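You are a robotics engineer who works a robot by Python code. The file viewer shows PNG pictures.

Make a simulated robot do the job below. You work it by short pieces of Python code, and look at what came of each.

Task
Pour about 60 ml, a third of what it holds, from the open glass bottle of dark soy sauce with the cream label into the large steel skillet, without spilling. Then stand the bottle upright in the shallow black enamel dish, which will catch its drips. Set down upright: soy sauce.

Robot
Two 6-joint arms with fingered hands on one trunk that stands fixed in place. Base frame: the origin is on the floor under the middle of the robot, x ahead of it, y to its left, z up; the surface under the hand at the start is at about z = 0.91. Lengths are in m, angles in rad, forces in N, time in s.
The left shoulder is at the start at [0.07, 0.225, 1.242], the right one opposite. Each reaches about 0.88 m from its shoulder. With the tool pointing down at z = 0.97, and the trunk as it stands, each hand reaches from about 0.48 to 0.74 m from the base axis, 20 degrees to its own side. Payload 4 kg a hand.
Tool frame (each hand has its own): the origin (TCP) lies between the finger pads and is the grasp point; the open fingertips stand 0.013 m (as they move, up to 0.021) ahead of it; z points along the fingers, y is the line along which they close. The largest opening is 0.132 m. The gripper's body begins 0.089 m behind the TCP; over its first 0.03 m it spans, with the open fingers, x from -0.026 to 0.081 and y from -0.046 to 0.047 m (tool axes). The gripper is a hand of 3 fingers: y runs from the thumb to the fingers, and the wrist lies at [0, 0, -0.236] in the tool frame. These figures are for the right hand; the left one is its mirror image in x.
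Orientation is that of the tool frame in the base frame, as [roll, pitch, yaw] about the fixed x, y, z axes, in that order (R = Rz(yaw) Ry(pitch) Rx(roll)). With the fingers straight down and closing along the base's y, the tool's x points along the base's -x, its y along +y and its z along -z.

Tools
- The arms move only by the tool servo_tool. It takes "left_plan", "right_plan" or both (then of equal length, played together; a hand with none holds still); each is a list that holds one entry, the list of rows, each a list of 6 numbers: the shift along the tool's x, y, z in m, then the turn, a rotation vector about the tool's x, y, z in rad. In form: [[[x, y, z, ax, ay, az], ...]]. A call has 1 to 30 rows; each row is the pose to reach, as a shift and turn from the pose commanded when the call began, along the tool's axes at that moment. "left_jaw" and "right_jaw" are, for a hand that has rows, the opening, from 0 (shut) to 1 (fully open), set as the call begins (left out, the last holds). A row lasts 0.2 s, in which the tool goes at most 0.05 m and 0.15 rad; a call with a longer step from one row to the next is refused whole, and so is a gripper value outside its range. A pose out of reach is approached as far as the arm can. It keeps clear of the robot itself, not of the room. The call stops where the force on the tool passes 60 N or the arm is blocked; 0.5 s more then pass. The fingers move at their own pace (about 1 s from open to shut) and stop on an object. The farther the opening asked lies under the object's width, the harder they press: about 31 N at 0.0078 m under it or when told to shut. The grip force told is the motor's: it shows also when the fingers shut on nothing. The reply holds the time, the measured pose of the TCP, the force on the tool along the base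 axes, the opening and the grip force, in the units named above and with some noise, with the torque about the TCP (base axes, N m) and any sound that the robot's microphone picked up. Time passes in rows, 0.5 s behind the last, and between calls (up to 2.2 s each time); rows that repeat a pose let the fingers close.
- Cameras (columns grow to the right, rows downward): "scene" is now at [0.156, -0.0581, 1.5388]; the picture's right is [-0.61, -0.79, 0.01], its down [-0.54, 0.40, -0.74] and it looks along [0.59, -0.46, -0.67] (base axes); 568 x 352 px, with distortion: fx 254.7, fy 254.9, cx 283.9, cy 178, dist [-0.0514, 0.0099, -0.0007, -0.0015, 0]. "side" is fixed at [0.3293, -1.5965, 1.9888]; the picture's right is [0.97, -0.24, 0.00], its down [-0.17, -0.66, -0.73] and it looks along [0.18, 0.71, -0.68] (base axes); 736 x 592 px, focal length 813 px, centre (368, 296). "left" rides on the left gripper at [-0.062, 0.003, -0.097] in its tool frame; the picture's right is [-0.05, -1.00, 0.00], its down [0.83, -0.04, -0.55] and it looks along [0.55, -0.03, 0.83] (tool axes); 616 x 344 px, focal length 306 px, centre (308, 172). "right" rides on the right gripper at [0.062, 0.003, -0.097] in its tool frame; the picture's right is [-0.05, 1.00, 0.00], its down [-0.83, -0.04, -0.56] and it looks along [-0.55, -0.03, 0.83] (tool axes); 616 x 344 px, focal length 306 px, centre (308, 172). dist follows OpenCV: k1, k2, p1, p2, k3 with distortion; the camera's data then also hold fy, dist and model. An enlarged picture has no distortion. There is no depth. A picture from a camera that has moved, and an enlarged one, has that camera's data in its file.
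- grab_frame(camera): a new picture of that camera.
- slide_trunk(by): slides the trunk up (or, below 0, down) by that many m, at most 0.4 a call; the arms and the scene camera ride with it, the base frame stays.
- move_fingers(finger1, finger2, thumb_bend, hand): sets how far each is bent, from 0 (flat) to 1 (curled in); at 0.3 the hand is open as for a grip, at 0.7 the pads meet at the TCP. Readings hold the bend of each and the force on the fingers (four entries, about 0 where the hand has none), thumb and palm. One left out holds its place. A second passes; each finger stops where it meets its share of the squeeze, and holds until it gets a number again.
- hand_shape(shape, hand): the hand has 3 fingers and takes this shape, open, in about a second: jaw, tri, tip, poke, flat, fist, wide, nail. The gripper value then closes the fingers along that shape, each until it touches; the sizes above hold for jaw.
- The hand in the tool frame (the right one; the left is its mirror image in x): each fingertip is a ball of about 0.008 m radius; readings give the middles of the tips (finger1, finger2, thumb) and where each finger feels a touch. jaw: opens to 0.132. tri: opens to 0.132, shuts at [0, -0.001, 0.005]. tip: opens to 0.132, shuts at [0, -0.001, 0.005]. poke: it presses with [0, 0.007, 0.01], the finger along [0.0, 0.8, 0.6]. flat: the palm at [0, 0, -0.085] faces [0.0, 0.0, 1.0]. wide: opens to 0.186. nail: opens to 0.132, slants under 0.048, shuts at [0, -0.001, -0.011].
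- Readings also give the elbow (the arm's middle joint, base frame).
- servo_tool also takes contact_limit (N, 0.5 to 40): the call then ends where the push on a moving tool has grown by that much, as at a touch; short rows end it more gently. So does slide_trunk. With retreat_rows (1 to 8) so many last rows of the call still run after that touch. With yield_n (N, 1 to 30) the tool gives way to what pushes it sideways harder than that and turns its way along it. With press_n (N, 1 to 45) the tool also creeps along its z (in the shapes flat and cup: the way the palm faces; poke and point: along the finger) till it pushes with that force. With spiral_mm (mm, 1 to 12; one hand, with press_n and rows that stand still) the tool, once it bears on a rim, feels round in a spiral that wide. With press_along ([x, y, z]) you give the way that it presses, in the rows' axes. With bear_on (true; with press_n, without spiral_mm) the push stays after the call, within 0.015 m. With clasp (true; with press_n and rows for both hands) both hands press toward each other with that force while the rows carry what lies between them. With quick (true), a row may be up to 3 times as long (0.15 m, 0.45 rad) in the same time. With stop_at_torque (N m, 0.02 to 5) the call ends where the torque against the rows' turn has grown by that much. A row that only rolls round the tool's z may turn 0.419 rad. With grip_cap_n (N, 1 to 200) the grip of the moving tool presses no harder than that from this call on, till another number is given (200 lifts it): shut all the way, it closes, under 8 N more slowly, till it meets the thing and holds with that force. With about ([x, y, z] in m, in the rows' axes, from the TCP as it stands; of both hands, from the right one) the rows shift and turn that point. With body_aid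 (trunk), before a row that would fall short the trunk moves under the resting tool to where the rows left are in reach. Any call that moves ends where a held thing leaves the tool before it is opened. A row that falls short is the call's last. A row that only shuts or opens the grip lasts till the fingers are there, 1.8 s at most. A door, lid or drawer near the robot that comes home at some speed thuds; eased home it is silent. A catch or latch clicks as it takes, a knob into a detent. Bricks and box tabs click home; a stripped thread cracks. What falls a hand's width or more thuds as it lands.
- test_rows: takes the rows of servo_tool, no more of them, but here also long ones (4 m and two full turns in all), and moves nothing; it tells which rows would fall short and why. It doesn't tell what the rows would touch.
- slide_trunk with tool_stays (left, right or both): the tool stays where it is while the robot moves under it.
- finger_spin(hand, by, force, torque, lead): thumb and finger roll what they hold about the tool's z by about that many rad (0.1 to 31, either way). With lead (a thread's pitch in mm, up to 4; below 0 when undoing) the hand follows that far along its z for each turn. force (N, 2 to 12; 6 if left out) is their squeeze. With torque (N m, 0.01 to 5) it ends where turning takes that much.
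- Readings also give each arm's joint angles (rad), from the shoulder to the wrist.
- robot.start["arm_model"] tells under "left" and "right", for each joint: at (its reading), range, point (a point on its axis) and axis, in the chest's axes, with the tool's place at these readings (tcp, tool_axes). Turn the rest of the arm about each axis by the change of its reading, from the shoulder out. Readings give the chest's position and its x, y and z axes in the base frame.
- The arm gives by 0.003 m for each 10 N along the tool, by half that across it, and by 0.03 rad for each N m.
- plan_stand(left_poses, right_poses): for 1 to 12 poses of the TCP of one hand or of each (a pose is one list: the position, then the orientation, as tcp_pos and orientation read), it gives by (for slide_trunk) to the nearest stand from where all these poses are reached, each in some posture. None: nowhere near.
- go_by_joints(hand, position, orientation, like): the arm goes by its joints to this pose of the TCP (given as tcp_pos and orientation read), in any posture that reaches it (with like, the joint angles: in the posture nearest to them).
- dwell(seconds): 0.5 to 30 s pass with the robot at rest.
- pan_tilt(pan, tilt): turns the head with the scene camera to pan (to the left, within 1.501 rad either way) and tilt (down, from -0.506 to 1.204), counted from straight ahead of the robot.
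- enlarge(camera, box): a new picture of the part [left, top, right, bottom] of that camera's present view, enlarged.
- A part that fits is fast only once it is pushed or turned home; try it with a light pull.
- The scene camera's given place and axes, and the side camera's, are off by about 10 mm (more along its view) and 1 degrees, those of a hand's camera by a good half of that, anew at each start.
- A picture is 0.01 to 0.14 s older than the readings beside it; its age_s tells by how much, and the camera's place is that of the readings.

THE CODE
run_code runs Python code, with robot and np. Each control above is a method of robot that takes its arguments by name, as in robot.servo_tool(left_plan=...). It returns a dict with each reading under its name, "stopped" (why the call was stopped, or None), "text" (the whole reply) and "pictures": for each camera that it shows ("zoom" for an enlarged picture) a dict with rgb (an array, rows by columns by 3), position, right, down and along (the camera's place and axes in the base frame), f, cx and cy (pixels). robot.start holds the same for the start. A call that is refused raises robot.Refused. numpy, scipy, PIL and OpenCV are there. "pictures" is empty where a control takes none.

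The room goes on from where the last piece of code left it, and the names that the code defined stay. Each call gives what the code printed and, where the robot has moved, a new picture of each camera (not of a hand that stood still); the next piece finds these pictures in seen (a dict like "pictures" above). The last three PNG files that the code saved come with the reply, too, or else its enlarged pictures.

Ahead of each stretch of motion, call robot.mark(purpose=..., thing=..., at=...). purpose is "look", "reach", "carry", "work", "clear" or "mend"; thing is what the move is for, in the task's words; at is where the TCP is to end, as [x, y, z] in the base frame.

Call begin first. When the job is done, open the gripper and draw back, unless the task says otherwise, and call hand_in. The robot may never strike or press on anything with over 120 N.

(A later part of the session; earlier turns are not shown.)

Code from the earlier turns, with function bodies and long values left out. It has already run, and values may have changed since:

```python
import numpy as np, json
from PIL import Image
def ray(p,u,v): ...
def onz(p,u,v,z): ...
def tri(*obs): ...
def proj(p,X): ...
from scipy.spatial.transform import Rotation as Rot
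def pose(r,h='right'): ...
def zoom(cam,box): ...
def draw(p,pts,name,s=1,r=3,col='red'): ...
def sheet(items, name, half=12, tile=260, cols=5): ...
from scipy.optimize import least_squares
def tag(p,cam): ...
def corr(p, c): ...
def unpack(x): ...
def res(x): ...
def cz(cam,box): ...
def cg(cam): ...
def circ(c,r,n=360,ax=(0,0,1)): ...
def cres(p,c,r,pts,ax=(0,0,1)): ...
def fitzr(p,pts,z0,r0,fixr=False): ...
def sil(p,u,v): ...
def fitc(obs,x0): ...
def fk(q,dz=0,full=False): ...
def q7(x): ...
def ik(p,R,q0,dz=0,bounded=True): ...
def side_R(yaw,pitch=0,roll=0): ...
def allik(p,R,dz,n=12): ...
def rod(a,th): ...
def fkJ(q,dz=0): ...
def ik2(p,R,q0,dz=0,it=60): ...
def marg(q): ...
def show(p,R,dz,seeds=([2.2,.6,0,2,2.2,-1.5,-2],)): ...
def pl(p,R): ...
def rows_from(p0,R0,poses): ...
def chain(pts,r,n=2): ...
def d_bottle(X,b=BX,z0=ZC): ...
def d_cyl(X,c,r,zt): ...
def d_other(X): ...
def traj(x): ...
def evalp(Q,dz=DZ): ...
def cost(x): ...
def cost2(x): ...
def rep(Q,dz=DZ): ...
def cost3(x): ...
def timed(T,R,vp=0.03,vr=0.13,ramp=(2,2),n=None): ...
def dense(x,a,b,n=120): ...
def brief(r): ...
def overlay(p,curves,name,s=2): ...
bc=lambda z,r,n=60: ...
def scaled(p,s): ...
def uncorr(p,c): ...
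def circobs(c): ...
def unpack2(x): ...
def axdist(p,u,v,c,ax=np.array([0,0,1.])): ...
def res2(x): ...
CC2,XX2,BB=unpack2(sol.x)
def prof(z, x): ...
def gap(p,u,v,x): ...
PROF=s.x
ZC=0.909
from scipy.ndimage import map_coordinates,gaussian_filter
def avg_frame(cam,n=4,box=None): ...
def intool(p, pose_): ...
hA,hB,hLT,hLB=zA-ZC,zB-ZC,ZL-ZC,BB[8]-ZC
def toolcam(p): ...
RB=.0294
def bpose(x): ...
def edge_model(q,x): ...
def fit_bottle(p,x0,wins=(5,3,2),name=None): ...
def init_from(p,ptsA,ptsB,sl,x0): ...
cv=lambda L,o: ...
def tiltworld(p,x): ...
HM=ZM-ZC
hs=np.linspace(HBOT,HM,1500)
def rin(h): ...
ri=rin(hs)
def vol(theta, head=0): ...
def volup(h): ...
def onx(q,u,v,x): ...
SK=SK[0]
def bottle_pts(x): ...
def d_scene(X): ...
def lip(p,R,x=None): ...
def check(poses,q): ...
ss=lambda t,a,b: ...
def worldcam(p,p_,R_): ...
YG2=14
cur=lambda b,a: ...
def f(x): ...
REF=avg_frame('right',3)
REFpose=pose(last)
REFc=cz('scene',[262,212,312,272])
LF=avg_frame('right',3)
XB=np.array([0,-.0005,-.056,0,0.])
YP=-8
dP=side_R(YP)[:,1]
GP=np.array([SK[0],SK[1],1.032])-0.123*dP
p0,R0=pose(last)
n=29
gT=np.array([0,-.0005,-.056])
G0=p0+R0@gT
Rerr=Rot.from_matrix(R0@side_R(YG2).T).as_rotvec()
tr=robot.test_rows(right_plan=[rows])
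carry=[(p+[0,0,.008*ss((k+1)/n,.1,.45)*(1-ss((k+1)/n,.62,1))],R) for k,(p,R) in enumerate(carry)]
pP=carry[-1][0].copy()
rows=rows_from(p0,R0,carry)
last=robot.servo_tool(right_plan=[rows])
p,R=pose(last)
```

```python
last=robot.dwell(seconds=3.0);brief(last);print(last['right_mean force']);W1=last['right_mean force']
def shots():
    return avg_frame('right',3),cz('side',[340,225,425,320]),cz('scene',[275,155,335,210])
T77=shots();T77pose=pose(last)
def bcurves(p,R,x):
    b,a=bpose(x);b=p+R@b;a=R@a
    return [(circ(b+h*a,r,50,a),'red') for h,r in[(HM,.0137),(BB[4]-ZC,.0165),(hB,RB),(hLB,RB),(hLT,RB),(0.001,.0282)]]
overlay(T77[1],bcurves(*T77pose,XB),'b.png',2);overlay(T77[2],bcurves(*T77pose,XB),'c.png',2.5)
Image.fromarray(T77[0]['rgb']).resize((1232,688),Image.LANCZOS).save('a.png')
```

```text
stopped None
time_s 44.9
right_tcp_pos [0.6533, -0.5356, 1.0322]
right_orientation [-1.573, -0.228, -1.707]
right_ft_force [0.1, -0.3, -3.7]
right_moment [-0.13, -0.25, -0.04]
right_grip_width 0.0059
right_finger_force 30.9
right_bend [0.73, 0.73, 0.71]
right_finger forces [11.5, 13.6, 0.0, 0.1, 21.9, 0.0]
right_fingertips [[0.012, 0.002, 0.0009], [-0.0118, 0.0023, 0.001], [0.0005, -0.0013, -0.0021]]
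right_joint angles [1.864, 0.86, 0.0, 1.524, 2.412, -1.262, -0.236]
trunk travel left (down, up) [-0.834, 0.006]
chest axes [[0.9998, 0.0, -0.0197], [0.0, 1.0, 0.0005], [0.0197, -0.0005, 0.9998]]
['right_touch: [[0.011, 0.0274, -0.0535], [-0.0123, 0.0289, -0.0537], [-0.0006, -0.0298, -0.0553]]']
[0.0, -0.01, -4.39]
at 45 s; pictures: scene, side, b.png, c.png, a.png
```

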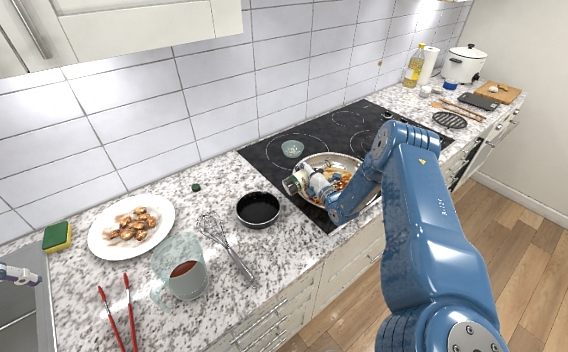

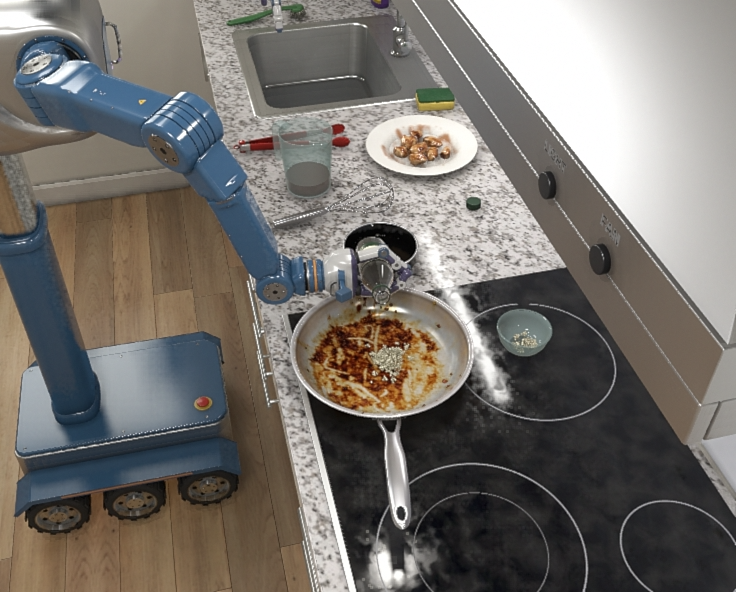

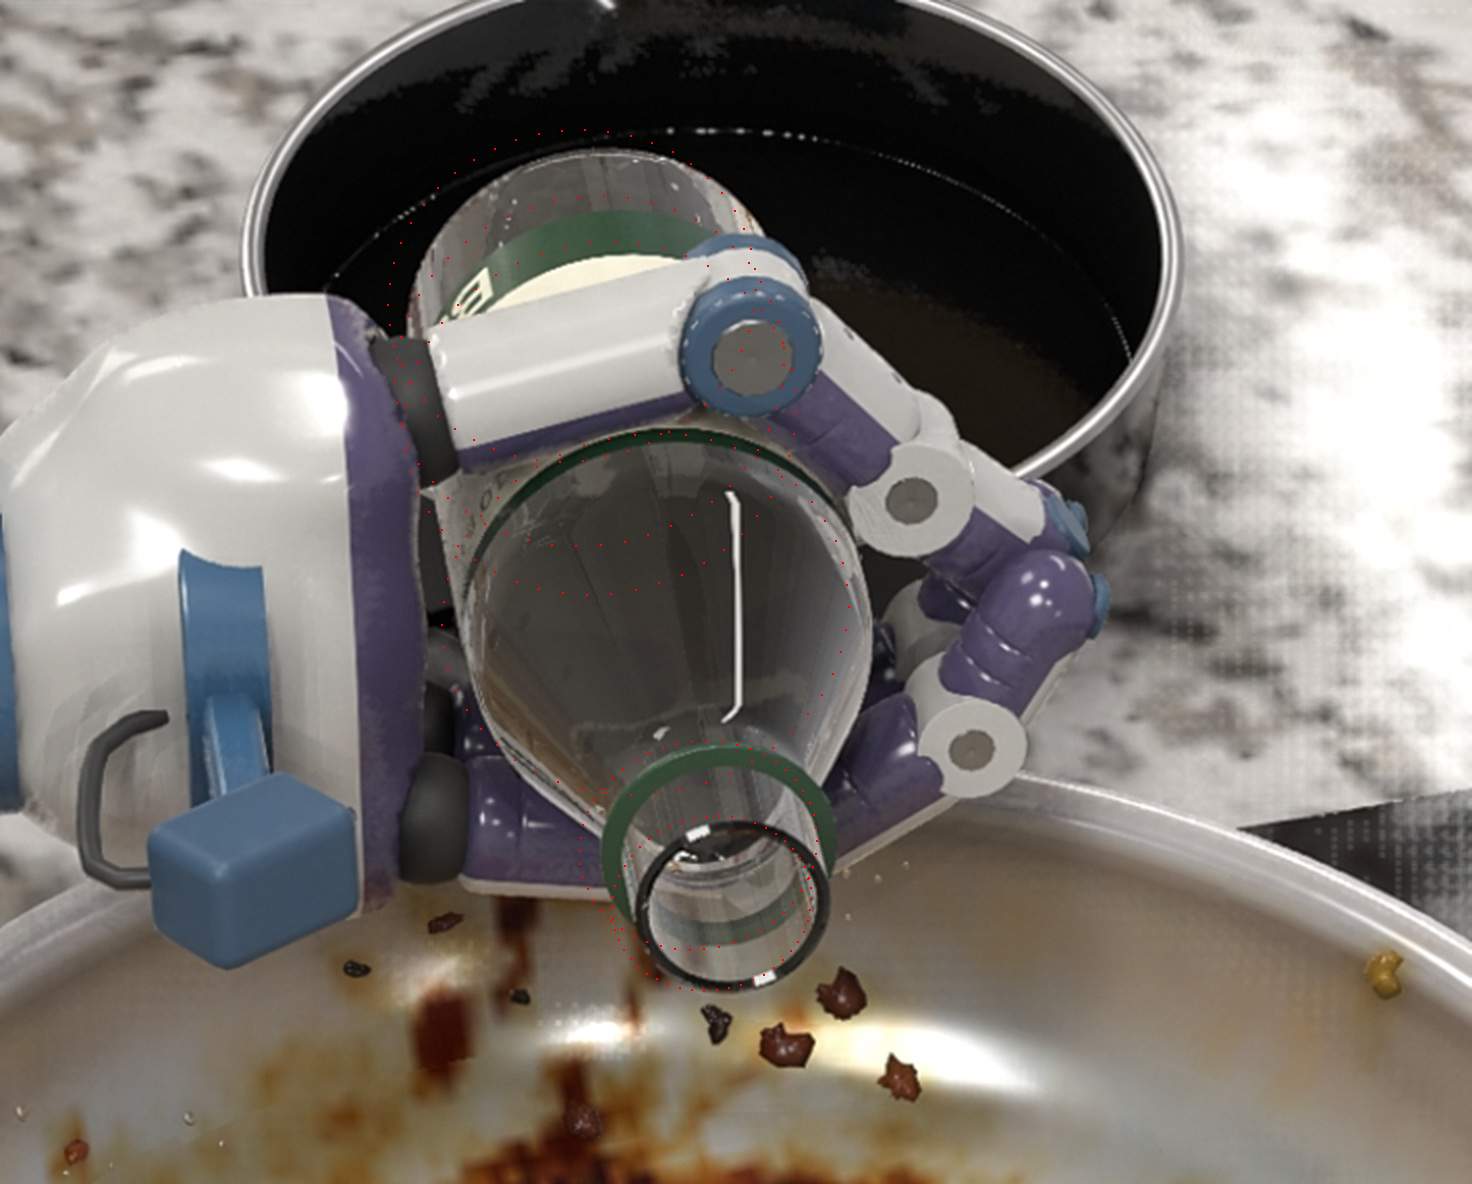

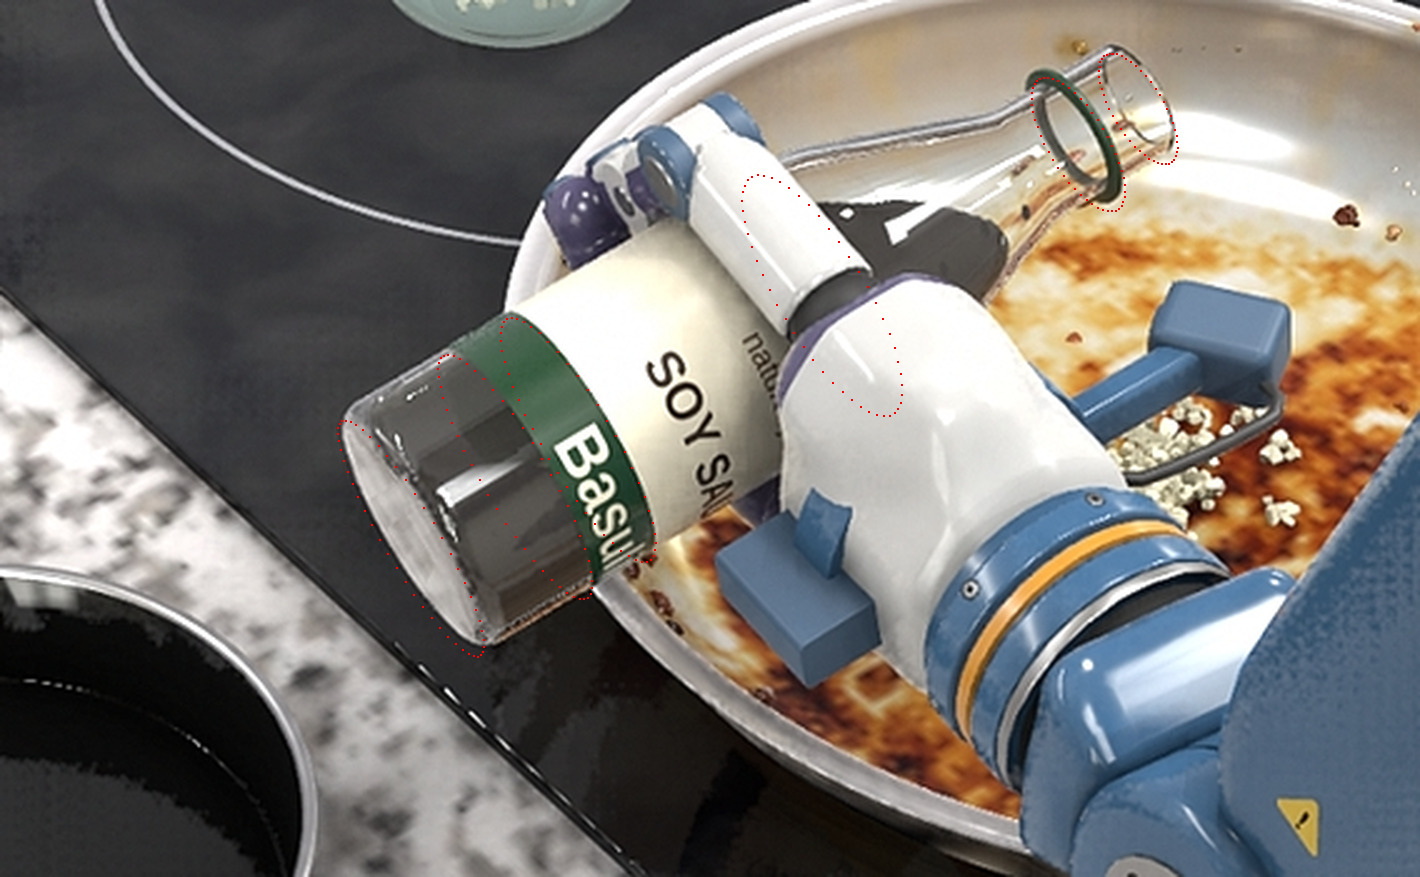

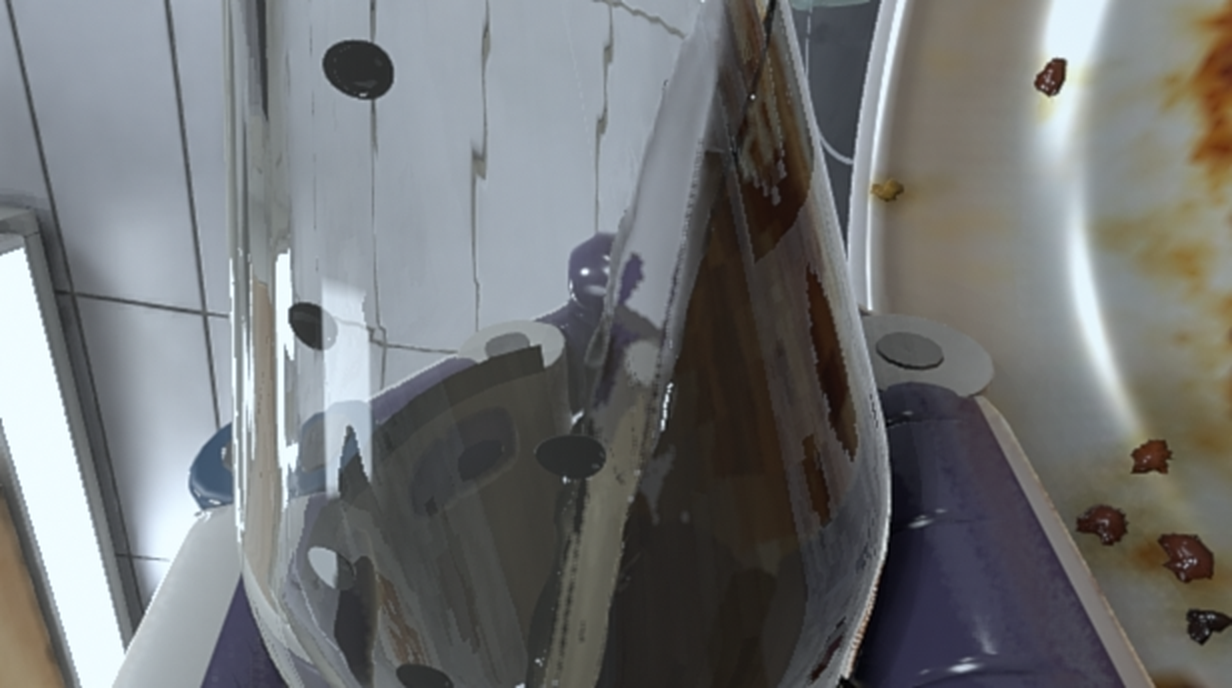

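```python
def rout(h): return prof(h+ZC,PROF)-.0002
def gap_t(q,u,v,x):
    b,a=bpose(x);o,d=ray(q,u,v);X=o+np.outer(np.linspace(.015,.11,500),d)-b;h=X@a
    return (np.linalg.norm(X-np.outer(h,a),axis=1)-rout(h)).min()
def fit_sil(p,pts,x0,lab=None):
    q=scaled(toolcam(p),2)
    def f(y):
        x=np.array([x0[0],y[0],y[1],y[2],y[3]])
        return np.array([gap_t(q,u,v,x) for u,v in pts]+[(y[3]-x0[4])*.002])*1e4
    s=least_squares(f,x0[1:],x_scale=[1e-3,1e-3,1e-2,1e-2]);return np.array([x0[0],*s.x]),np.round(s.fun,1)
silREF=[(221,10),(223,120),(226,240),(228,360),(232,480),(240,580),(258,645),(795,10),(818,110),(846,240),(872,360),(888,470),(886,560),(866,640)]
print(fit_sil(REF,silREF,XB))
# strips for close inspection
def strip(p): 
    a=p['rgb'];return np.hstack([a[:,100:150],a[:,385:455]])
Image.fromarray(np.hstack([strip(REF),strip(LF),strip(T77[0])])).resize((360*4,344*4),Image.BICUBIC).save('a.png')
def waterline(x,gt,V=None,d=None):
    # gt: up direction in the tool frame; returns points of the liquid line and the volume
    b,a=bpose(x);ct=gt@a;st=np.sqrt(1-ct*ct);e=(gt-a*ct)/st;f=np.cross(a,e);th=np.degrees(np.arccos(ct))
    if d is None:
        from scipy.optimize import brentq
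        d=brentq(lambda hd:vol(th,hd)-V,-.2,.05)
    y=-ri[-1]+(d+(HM-hs)*ct)/st;ok=np.abs(y)<ri;w=np.sqrt(np.maximum(ri**2-y**2,0))
    L=[(b+np.outer(hs,a)+np.outer(y,e)+sg*np.outer(w,f))[ok] for sg in(1,-1)]
    L.sort(key=lambda X:X[:,2].mean());return L,vol(th,d),th,d
q=toolcam(T77[0]);gt=T77pose[1][2]
cs=[]
for V,col in[(180,'yellow'),(190,'red'),(200,'cyan')]:
    L,_,th,d=waterline(XB,gt,V);print(V,th,d);cs+=[(X[::12],col) for X in L]
overlay(q,cs,'b.png',2.4)
```

```text
(array([ 0.    ,  0.0015, -0.0538,  0.014 , -0.0454]), array([-1.2,  0.8,  0.8,  0.1, -0.2,  1.7, -0.9, -1.9,  0.8,  1.2,  1.7,
        1.7, -1.8, -1. , -0.9]))
180 76.93656227101724 -0.01044604249276351
190 76.93656227101724 -0.008982557270980154
200 76.93656227101724 -0.007509955493673209
at 45 s; pictures: a.png, b.png
```

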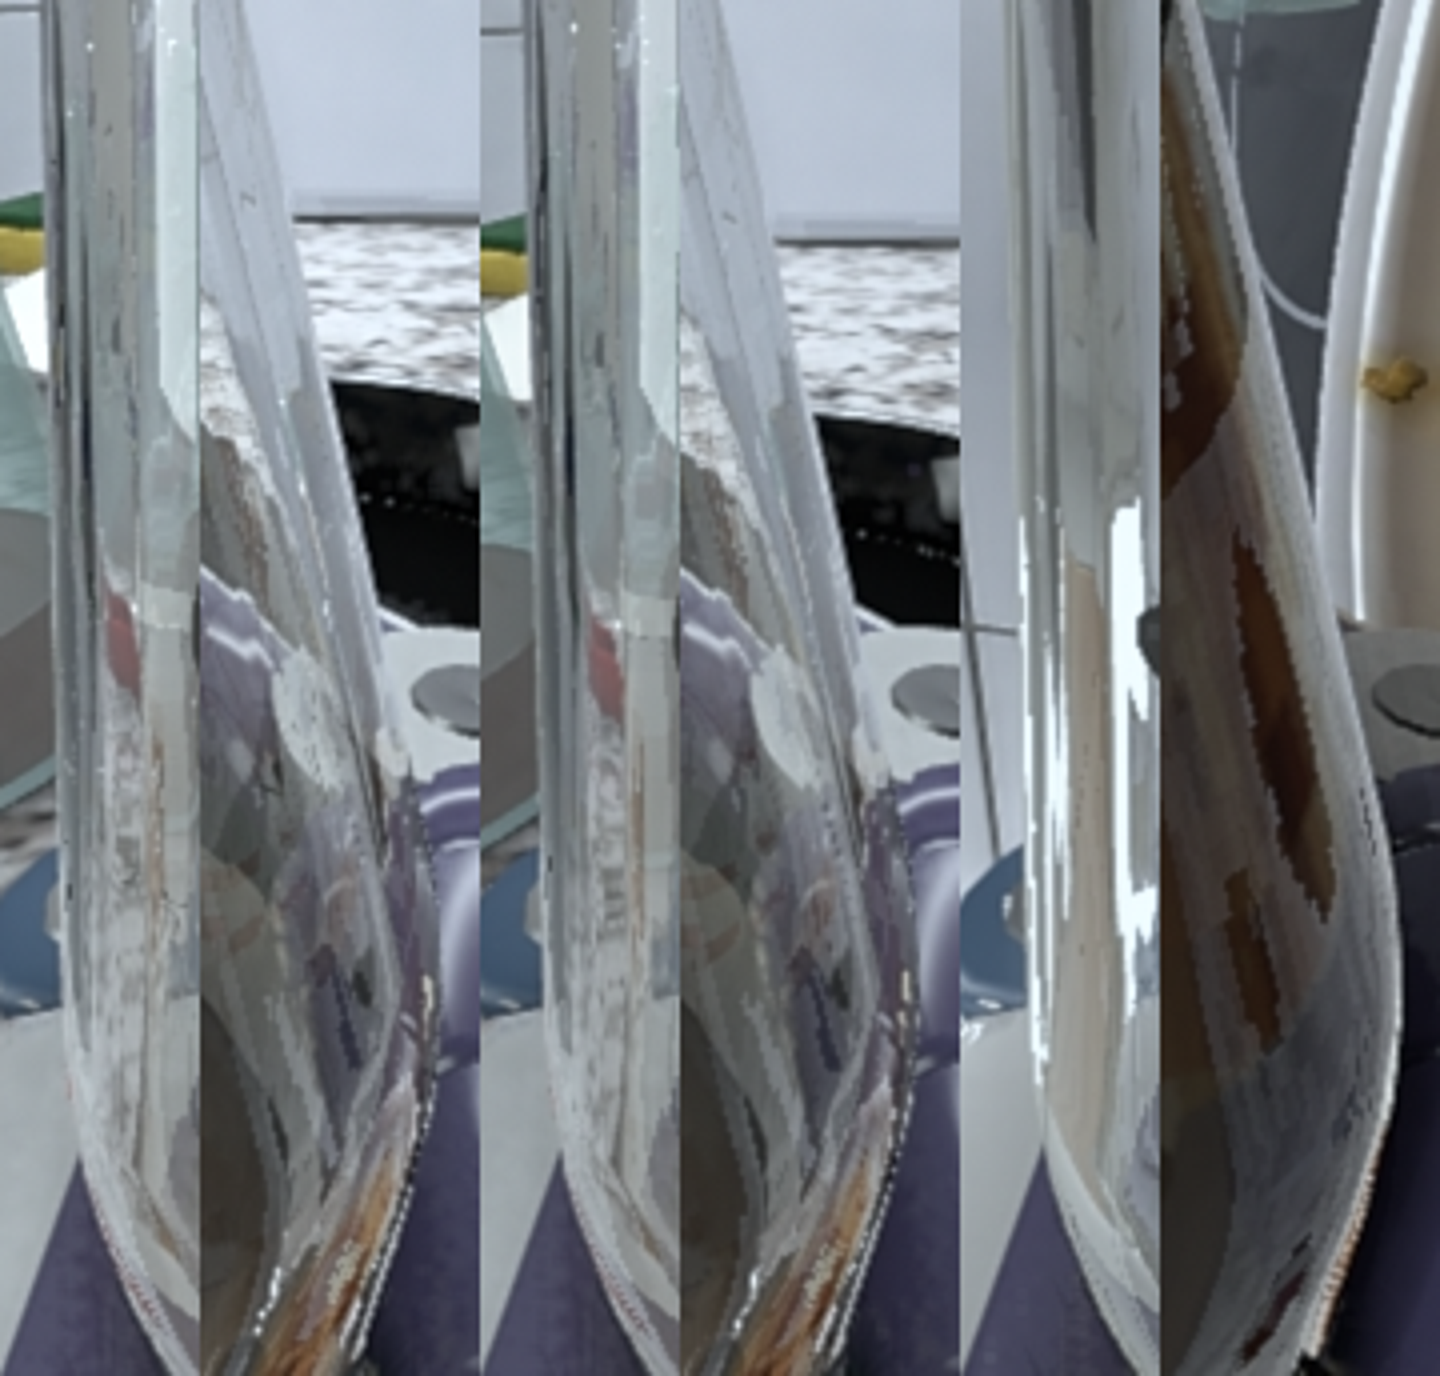

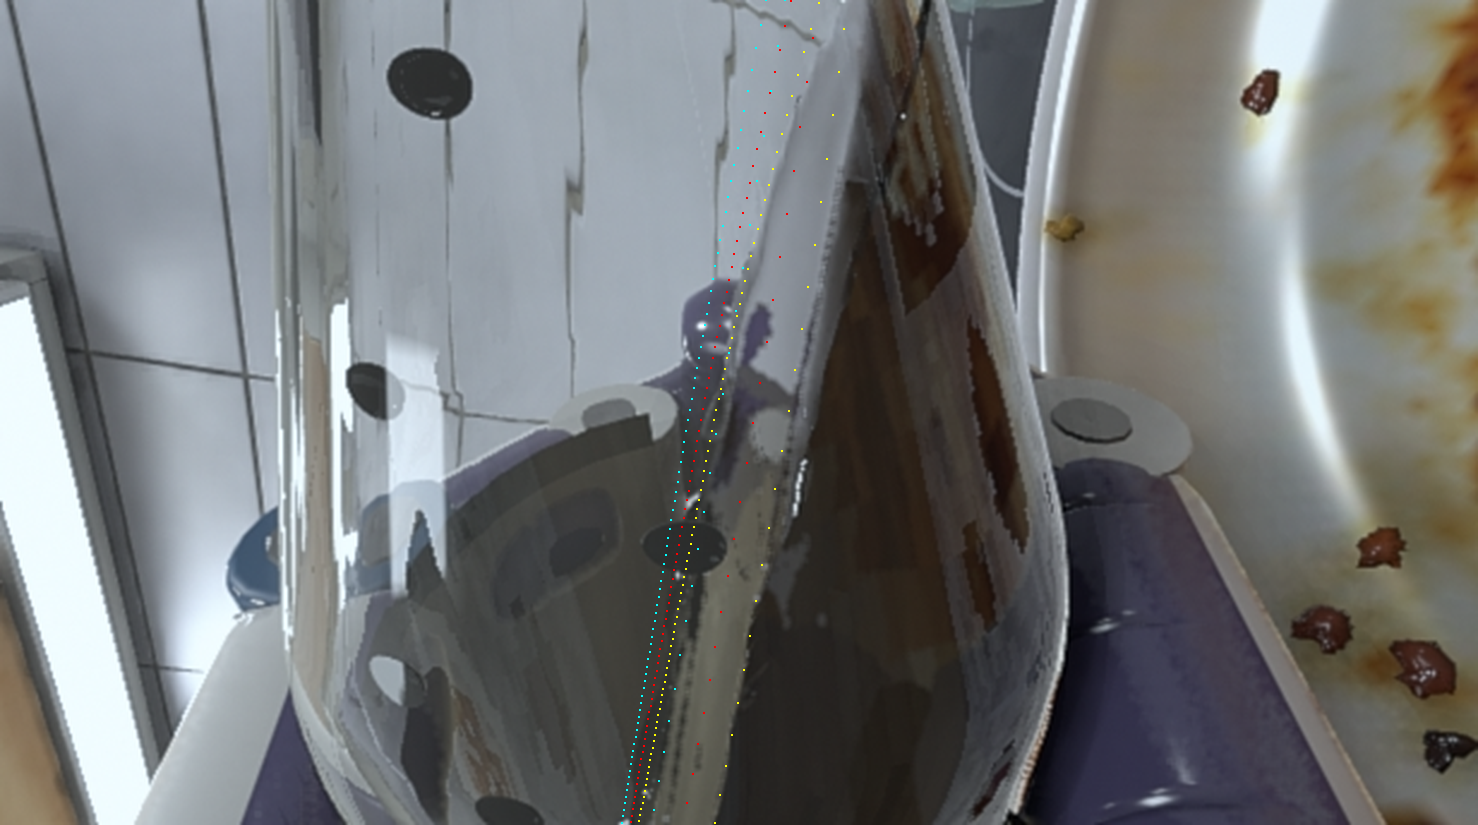

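```python
Sd,Sc=scaled(T77[1],2),scaled(T77[2],2.5);pT,RT=T77pose
def f(x):
    b,a=bpose(x[:5]);b=pT+RT@b;a=RT@a;b2=b+x[5:8]
    return np.concatenate([cres(Sd,b+HM*a,.0137,[(636,908),(831,900),(735,822),(735,992)],a)/2,cres(Sd,b+(BB[4]-ZC)*a,.0165,[(602,850),(838,845)],a)/2,
     cres(Sd,b+hB*a,RB,[(620,254),(530,283)],a)/2,cres(Sd,b+hLB*a,RB,[(615,210),(500,236),(700,223)],a)/2,
     cres(Sc,b2+HM*a,.0137,[(1110,44),(1173,150),(1165,100)],a)/2,cres(Sc,b2+(BB[4]-ZC)*a,.0165,[(1040,69),(1112,204)],a)/2,
     cres(Sc,b2+hB*a,RB,[(600,398),(560,345),(645,490)],a)/2,[(abs(axdist(Sc,u,v,b2,a))-RB)*4000 for u,v in[(530,298),(650,232),(680,533),(600,580)]],x[5:8]/.002])
s=least_squares(f,[*XB,0,0,0],x_scale=[1e-3]*3+[1e-2]*2+[1e-3]*3);print(s.x,np.round(s.fun,1),'tilt',lip(pT,RT,s.x[:5])[1])
print('REF upright axis in tool',REFpose[1][2])
q2=scaled(toolcam(T77[0]),2)
sil77=[(223,10),(226,120),(229,240),(231,360),(235,480),(241,580),(259,645),(791,10),(816,110),(845,240),(872,360),(889,470),(887,560),(867,640)]
for ay in(0,.007,.014):
    s=least_squares(lambda y:np.array([gap_t(q2,u,v,np.array([y[2],y[0],y[1],ay,0])) for u,v in sil77]+[y[2]*.3])*1e4,[0,-.056,0],x_scale=1e-3)
    xs=np.array([s.x[2],s.x[0],s.x[1],ay,0]);print(xs,np.round(s.fun,1))
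    near=[(712,150),(690,260),(668,380),(615,590),(598,685)];far=[(660,110),(625,220),(560,560),(530,680)]
    def wres(d,pts,k):
        L=waterline(xs,gt,d=d)[0][k];L=L[(L-q2['position'])@q2['along']>.008];uv=proj(q2,L);o=np.argsort(uv[:,1]);return np.array([np.interp(v,uv[o,1],uv[o,0])-u for u,v in pts])
    for pts,k in((near,0),(far,1)):
        s=least_squares(lambda d:wres(d[0],pts,k),[-.009],x_scale=1e-3,diff_step=1e-2);print('  ',k,waterline(xs,gt,d=s.x[0])[1:],np.round(s.fun,1))
```

```text
[ 0.0002  0.0012 -0.0529 -0.0068 -0.0015  0.0004 -0.0025 -0.0004] [ 1.2  0.8  0.5  1.8  0.4  0.2  0.5  2.3  1.3 -3.3  0.   0.4  0.1 -0.1
  0.3  1.   0.5  0.2 -0.4  0.7 -2.3 -0.4 -1.4  0.2 -1.2 -0.2] tilt 76.54903119996196
REF upright axis in tool [ 1.     -0.0018 -0.0045]
[ 0.001   0.0019 -0.0543  0.      0.    ] [ 1.2  1.7  0.4 -1.4 -1.9  1.4 -0.4  0.4  2.2  0.5 -0.1 -0.1 -2.1 -0.2
  3.1]
   0 (np.float64(188.64039241343968), np.float64(76.93656227101724), np.float64(-0.009181914545397166)) [-9.  -5.  -3.6 10.3  7.9]
   1 (np.float64(189.11533485692684), np.float64(76.93656227101724), np.float64(-0.009112292204535539)) [-4.2  2.9 -1.5  6.4]
[ 0.001   0.0016 -0.0543  0.007   0.    ] [ 2.4  2.5  0.7 -1.5 -2.6  0.3 -1.5 -1.2  1.2  0.2  0.3  0.7 -1.4  0.7
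  3.1]
   0 (np.float64(186.55759528955508), np.float64(77.33762520472922), np.float64(-0.00869540165894491)) [-8.8 -4.9 -3.7 10.2  7.8]
   1 (np.float64(186.95186697840762), np.float64(77.33762520472922), np.float64(-0.008638120462360163)) [-4.2  3.  -1.6  6.3]
[ 0.0009  0.0014 -0.0544  0.014   0.    ] [ 3.8  3.5  1.3 -1.5 -3.3 -0.8 -2.8 -2.4  0.4  0.1  0.8  1.6 -0.9  1.1
  2.6]
   0 (np.float64(184.7408393689448), np.float64(77.73864884246157), np.float64(-0.008166243406418682)) [-8.6 -4.9 -3.7 10.2  7.8]
   1 (np.float64(185.0973956174212), np.float64(77.73864884246157), np.float64(-0.008114867098811155)) [-4.2  3.1 -1.6  6.1]
at 45 s; pictures: none, as the robot has not moved
```

```python
XS=np.array([.001,.0021,-.0543,-.004,0]);XB=np.array([0,0,-.055,-.004,0])
def tilt_rows(deg,n,hold=0):
    return [[0,0,0,0,0,float(np.radians(deg)*ss(t,0,1))] for t in np.arange(1,n+1)/n]+[[0,0,0,0,0,float(np.radians(deg))]]*hold
print(lip(*T77pose))
robot.mark(purpose='work',thing='pour soy sauce into the skillet',at=[float(v) for v in pP])
last=robot.servo_tool(right_plan=[tilt_rows(8.6,8,4)]);brief(last);print(last.get('right_mean force'),lip(*pose(last)))
TA1=(tag(robot.grab_frame(camera='right')['pictures']['right'],'right'),cz('side',[320,250,450,390]),cz('scene',[285,150,365,210]));TA1pose=pose(last)
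Image.fromarray(TA1[0]['rgb']).resize((1232,688),Image.LANCZOS).save('a.png');Image.fromarray(TA1[1]['rgb']).save('b.png');Image.fromarray(TA1[2]['rgb']).resize((1136,702),Image.LANCZOS).save('c.png')
```

```text
(array([ 0.5855, -0.6249,  1.0435]), np.float64(76.7073809322566))
stopped None
time_s 47.4
right_tcp_pos [0.6536, -0.5359, 1.0325]
right_orientation [-1.572, -0.078, -1.708]
right_ft_force [0.1, 0.4, -3.5]
right_moment [-0.1, -0.22, 0.01]
right_grip_width 0.0059
right_finger_force 31.1
right_bend [0.73, 0.73, 0.71]
right_finger forces [11.5, 13.4, 0.1, 0.0, 21.9, 0.0]
right_fingertips [[0.012, 0.002, 0.0009], [-0.0118, 0.0023, 0.001], [0.0005, -0.0013, -0.0021]]
right_joint angles [1.866, 0.86, 0.0, 1.524, 2.416, -1.26, -0.086]
trunk travel left (down, up) [-0.834, 0.006]
chest axes [[0.9998, 0.0, -0.0197], [0.0, 1.0, 0.0005], [0.0197, -0.0005, 0.9998]]
['right_touch: [[0.0111, 0.0284, -0.0537], [-0.0118, 0.0287, -0.0541], [-0.0007, -0.029, -0.0558]]']
[0.02, 0.27, -4.41] (array([ 0.5857, -0.6257,  1.029 ]), np.float64(85.30174746830097))
at 49 s; pictures: scene, right, side, a.png, b.png, c.png
```

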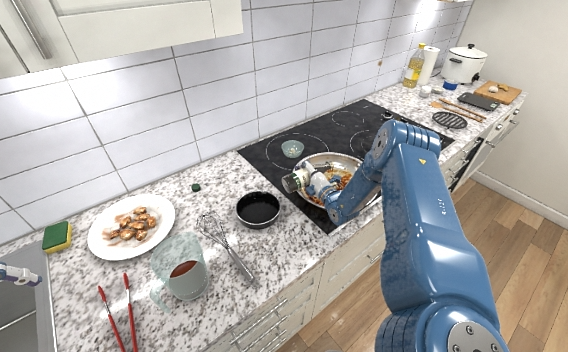

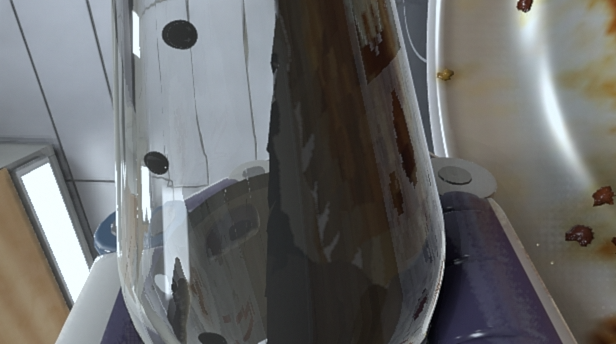

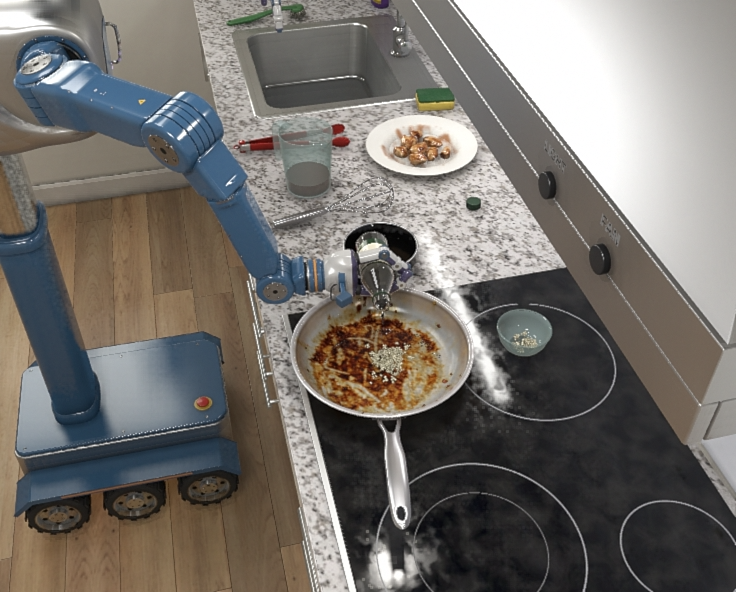

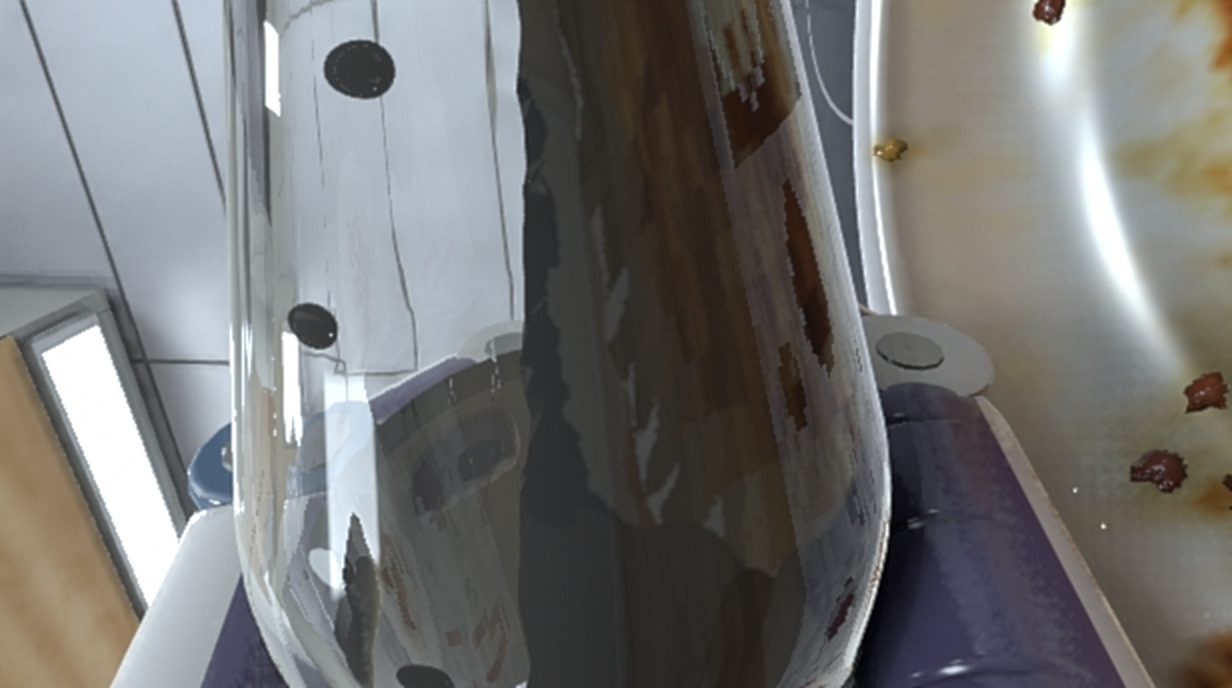

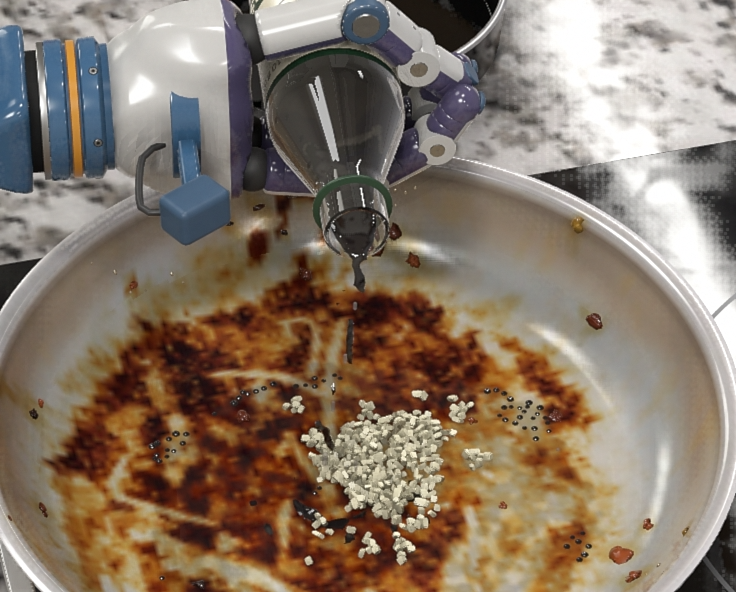

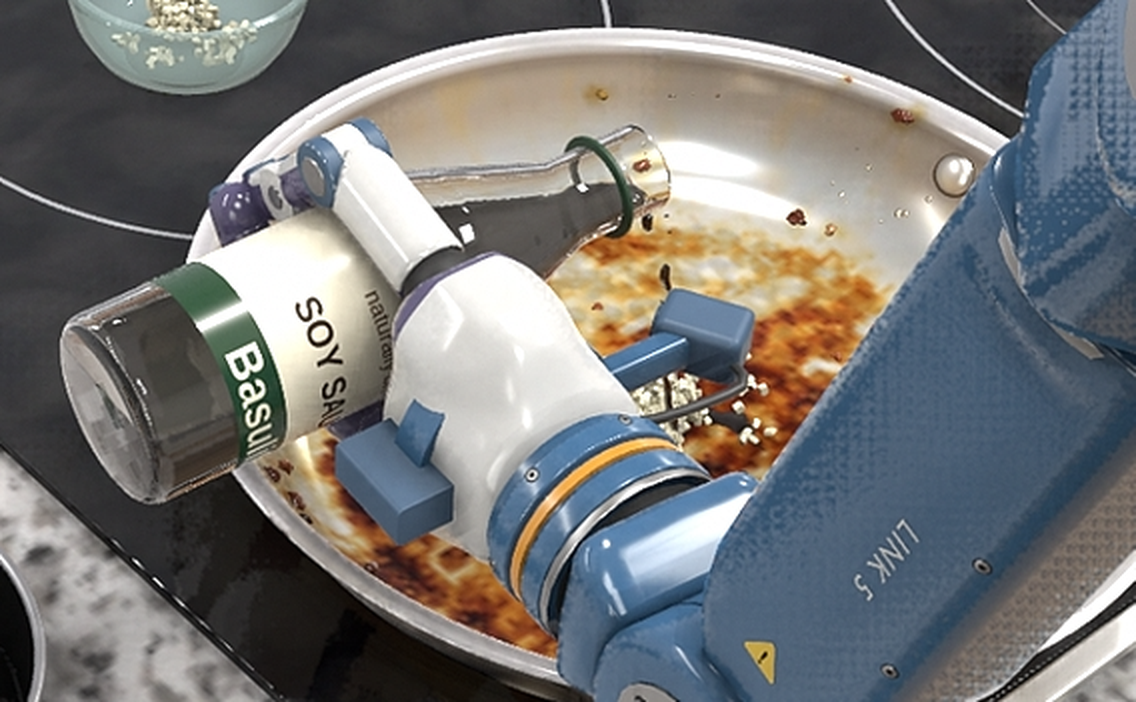

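```python
def gauge_pts(p,R,pts,k=0):
    q2=scaled(toolcam(p),2);gt=R[2]
    def wres(d):
        L=waterline(XS,gt,d=d)[0][k];L=L[(L-q2['position'])@q2['along']>.008];uv=proj(q2,L);o=np.argsort(uv[:,1]);return np.array([np.interp(v,uv[o,1],uv[o,0])-u for u,v in pts])
    s=least_squares(lambda d:wres(d[0]*1e-3),[3.],diff_step=3e-2);_,V,th,d=waterline(XS,gt,d=s.x[0]*1e-3);return round(V,1),round(th,2),round(d*1e3,2),np.round(s.fun,0)
def edge_pts(p,rows=(15,35,55,75,95,115,135,150)):
    g=gaussian_filter(p['rgb'].astype(float).mean(2),(2,.7));out=[]
    for v in rows:
        d=g[v,240:370]-g[v,242:372];i=np.argmax(d);out.append(((241+i+.5)*2-.5,(v+.5)*2-.5))
    return out
print('77:',gauge_pts(T77[0],T77pose[1],near))
print('A1',edge_pts(TA1[0]),gauge_pts(TA1[0],TA1pose[1],[(518,10),(520,100),(524,250),(522,400),(520,550),(527,680)]))
g=robot.grab_frame(camera='right');print({k:v for k,v in g.items() if k not in('pictures',)})
A2=tag(g['pictures']['right'],'right');print(edge_pts(A2),gauge_pts(A2,TA1pose[1],edge_pts(A2)))
Image.fromarray(A2['rgb']).resize((1232,688),Image.LANCZOS).save('a.png');Image.fromarray(zoom('side',[290,250,480,425])['rgb']).save('b.png')
```

```text
77: (np.float64(190.8), np.float64(76.71), np.float64(-9.31), array([-9., -5., -4., 10.,  8.]))
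A1 [(np.float64(520.5), 30.5), (np.float64(518.5), 70.5), (np.float64(520.5), 110.5), (np.float64(524.5), 150.5), (np.float64(522.5), 190.5), (np.float64(522.5), 230.5), (np.float64(522.5), 270.5), (np.float64(524.5), 300.5)] (np.float64(184.3), np.float64(85.3), np.float64(6.19), array([ 0., -1., -3.,  0.,  4., -0.]))
{'stopped': None, 'text': 'taken', 'taken': ''}
[(np.float64(596.5), 30.5), (np.float64(586.5), 70.5), (np.float64(580.5), 110.5), (np.float64(580.5), 150.5), (np.float64(580.5), 190.5), (np.float64(578.5), 230.5), (np.float64(568.5), 270.5), (np.float64(574.5), 300.5)] (np.float64(162.0), np.float64(85.3), np.float64(3.44), array([-14.,  -4.,   1.,   1.,   0.,   2.,  11.,   5.]))
at 53 s; pictures: a.png, b.png
```

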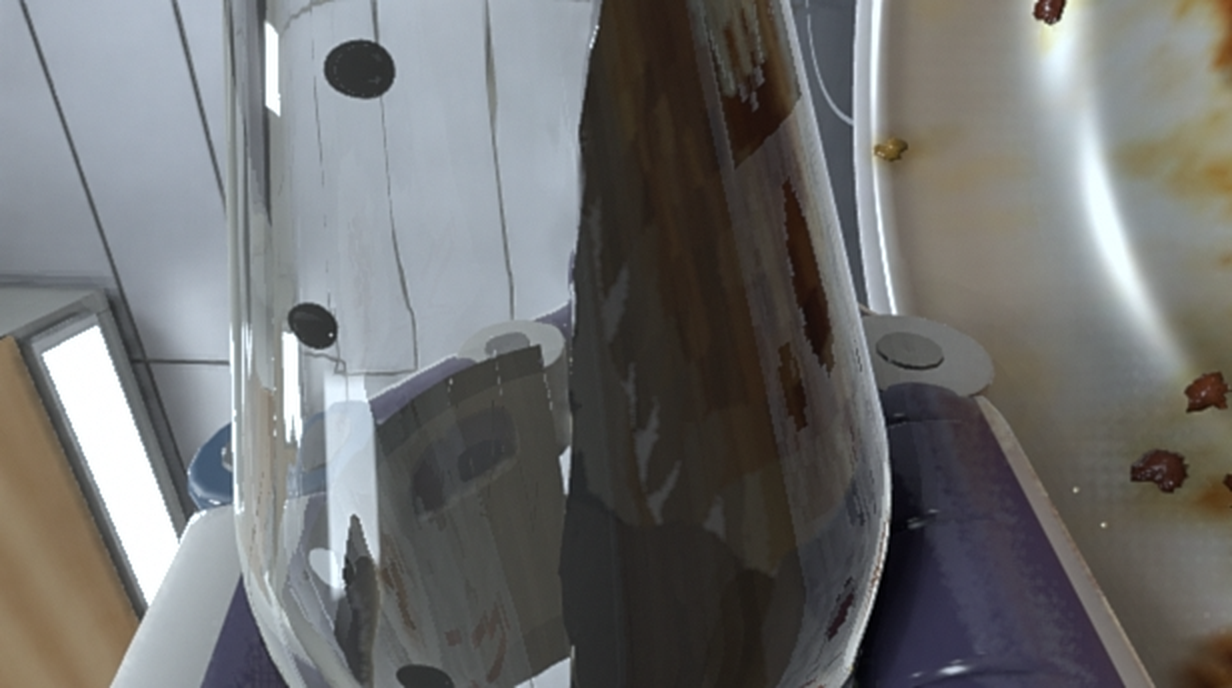

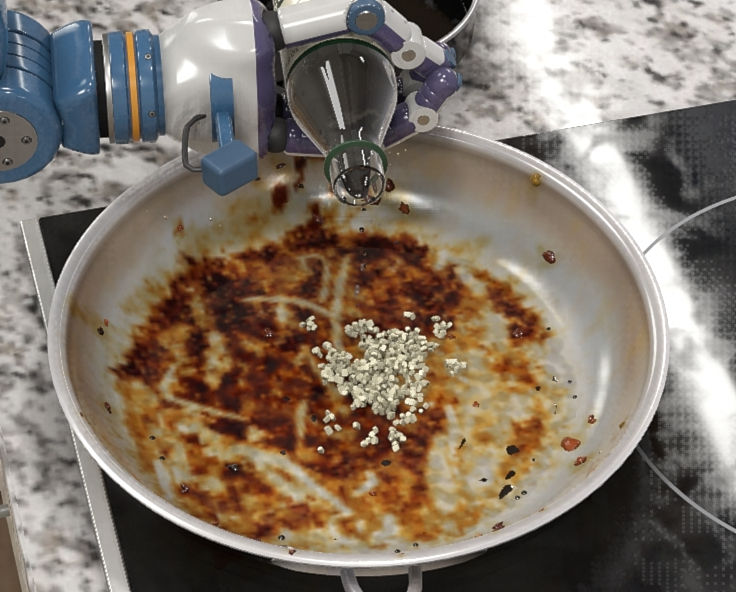

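```python
last=robot.dwell(seconds=2.0);print(last['time_s'],last['right_mean force'],last['right_orientation'])
A3=tag(robot.grab_frame(camera='right')['pictures']['right'],'right');print(gauge_pts(A3,pose(last)[1],edge_pts(A3)))
Image.fromarray(A3['rgb']).resize((1232,688),Image.LANCZOS).save('a.png');Image.fromarray(zoom('side',[270,250,510,470])['rgb']).resize((1472,1184),Image.LANCZOS).save('b.png')
```

```text
58.1 [-0.12, -0.14, -3.92] [-1.572, -0.078, -1.708]
(np.float64(161.8), np.float64(85.3), np.float64(3.42), array([-17.,  -8., -10., -13., -11., -18.,  11.,  71.]))
at 60 s; pictures: scene, side, a.png, b.png
```

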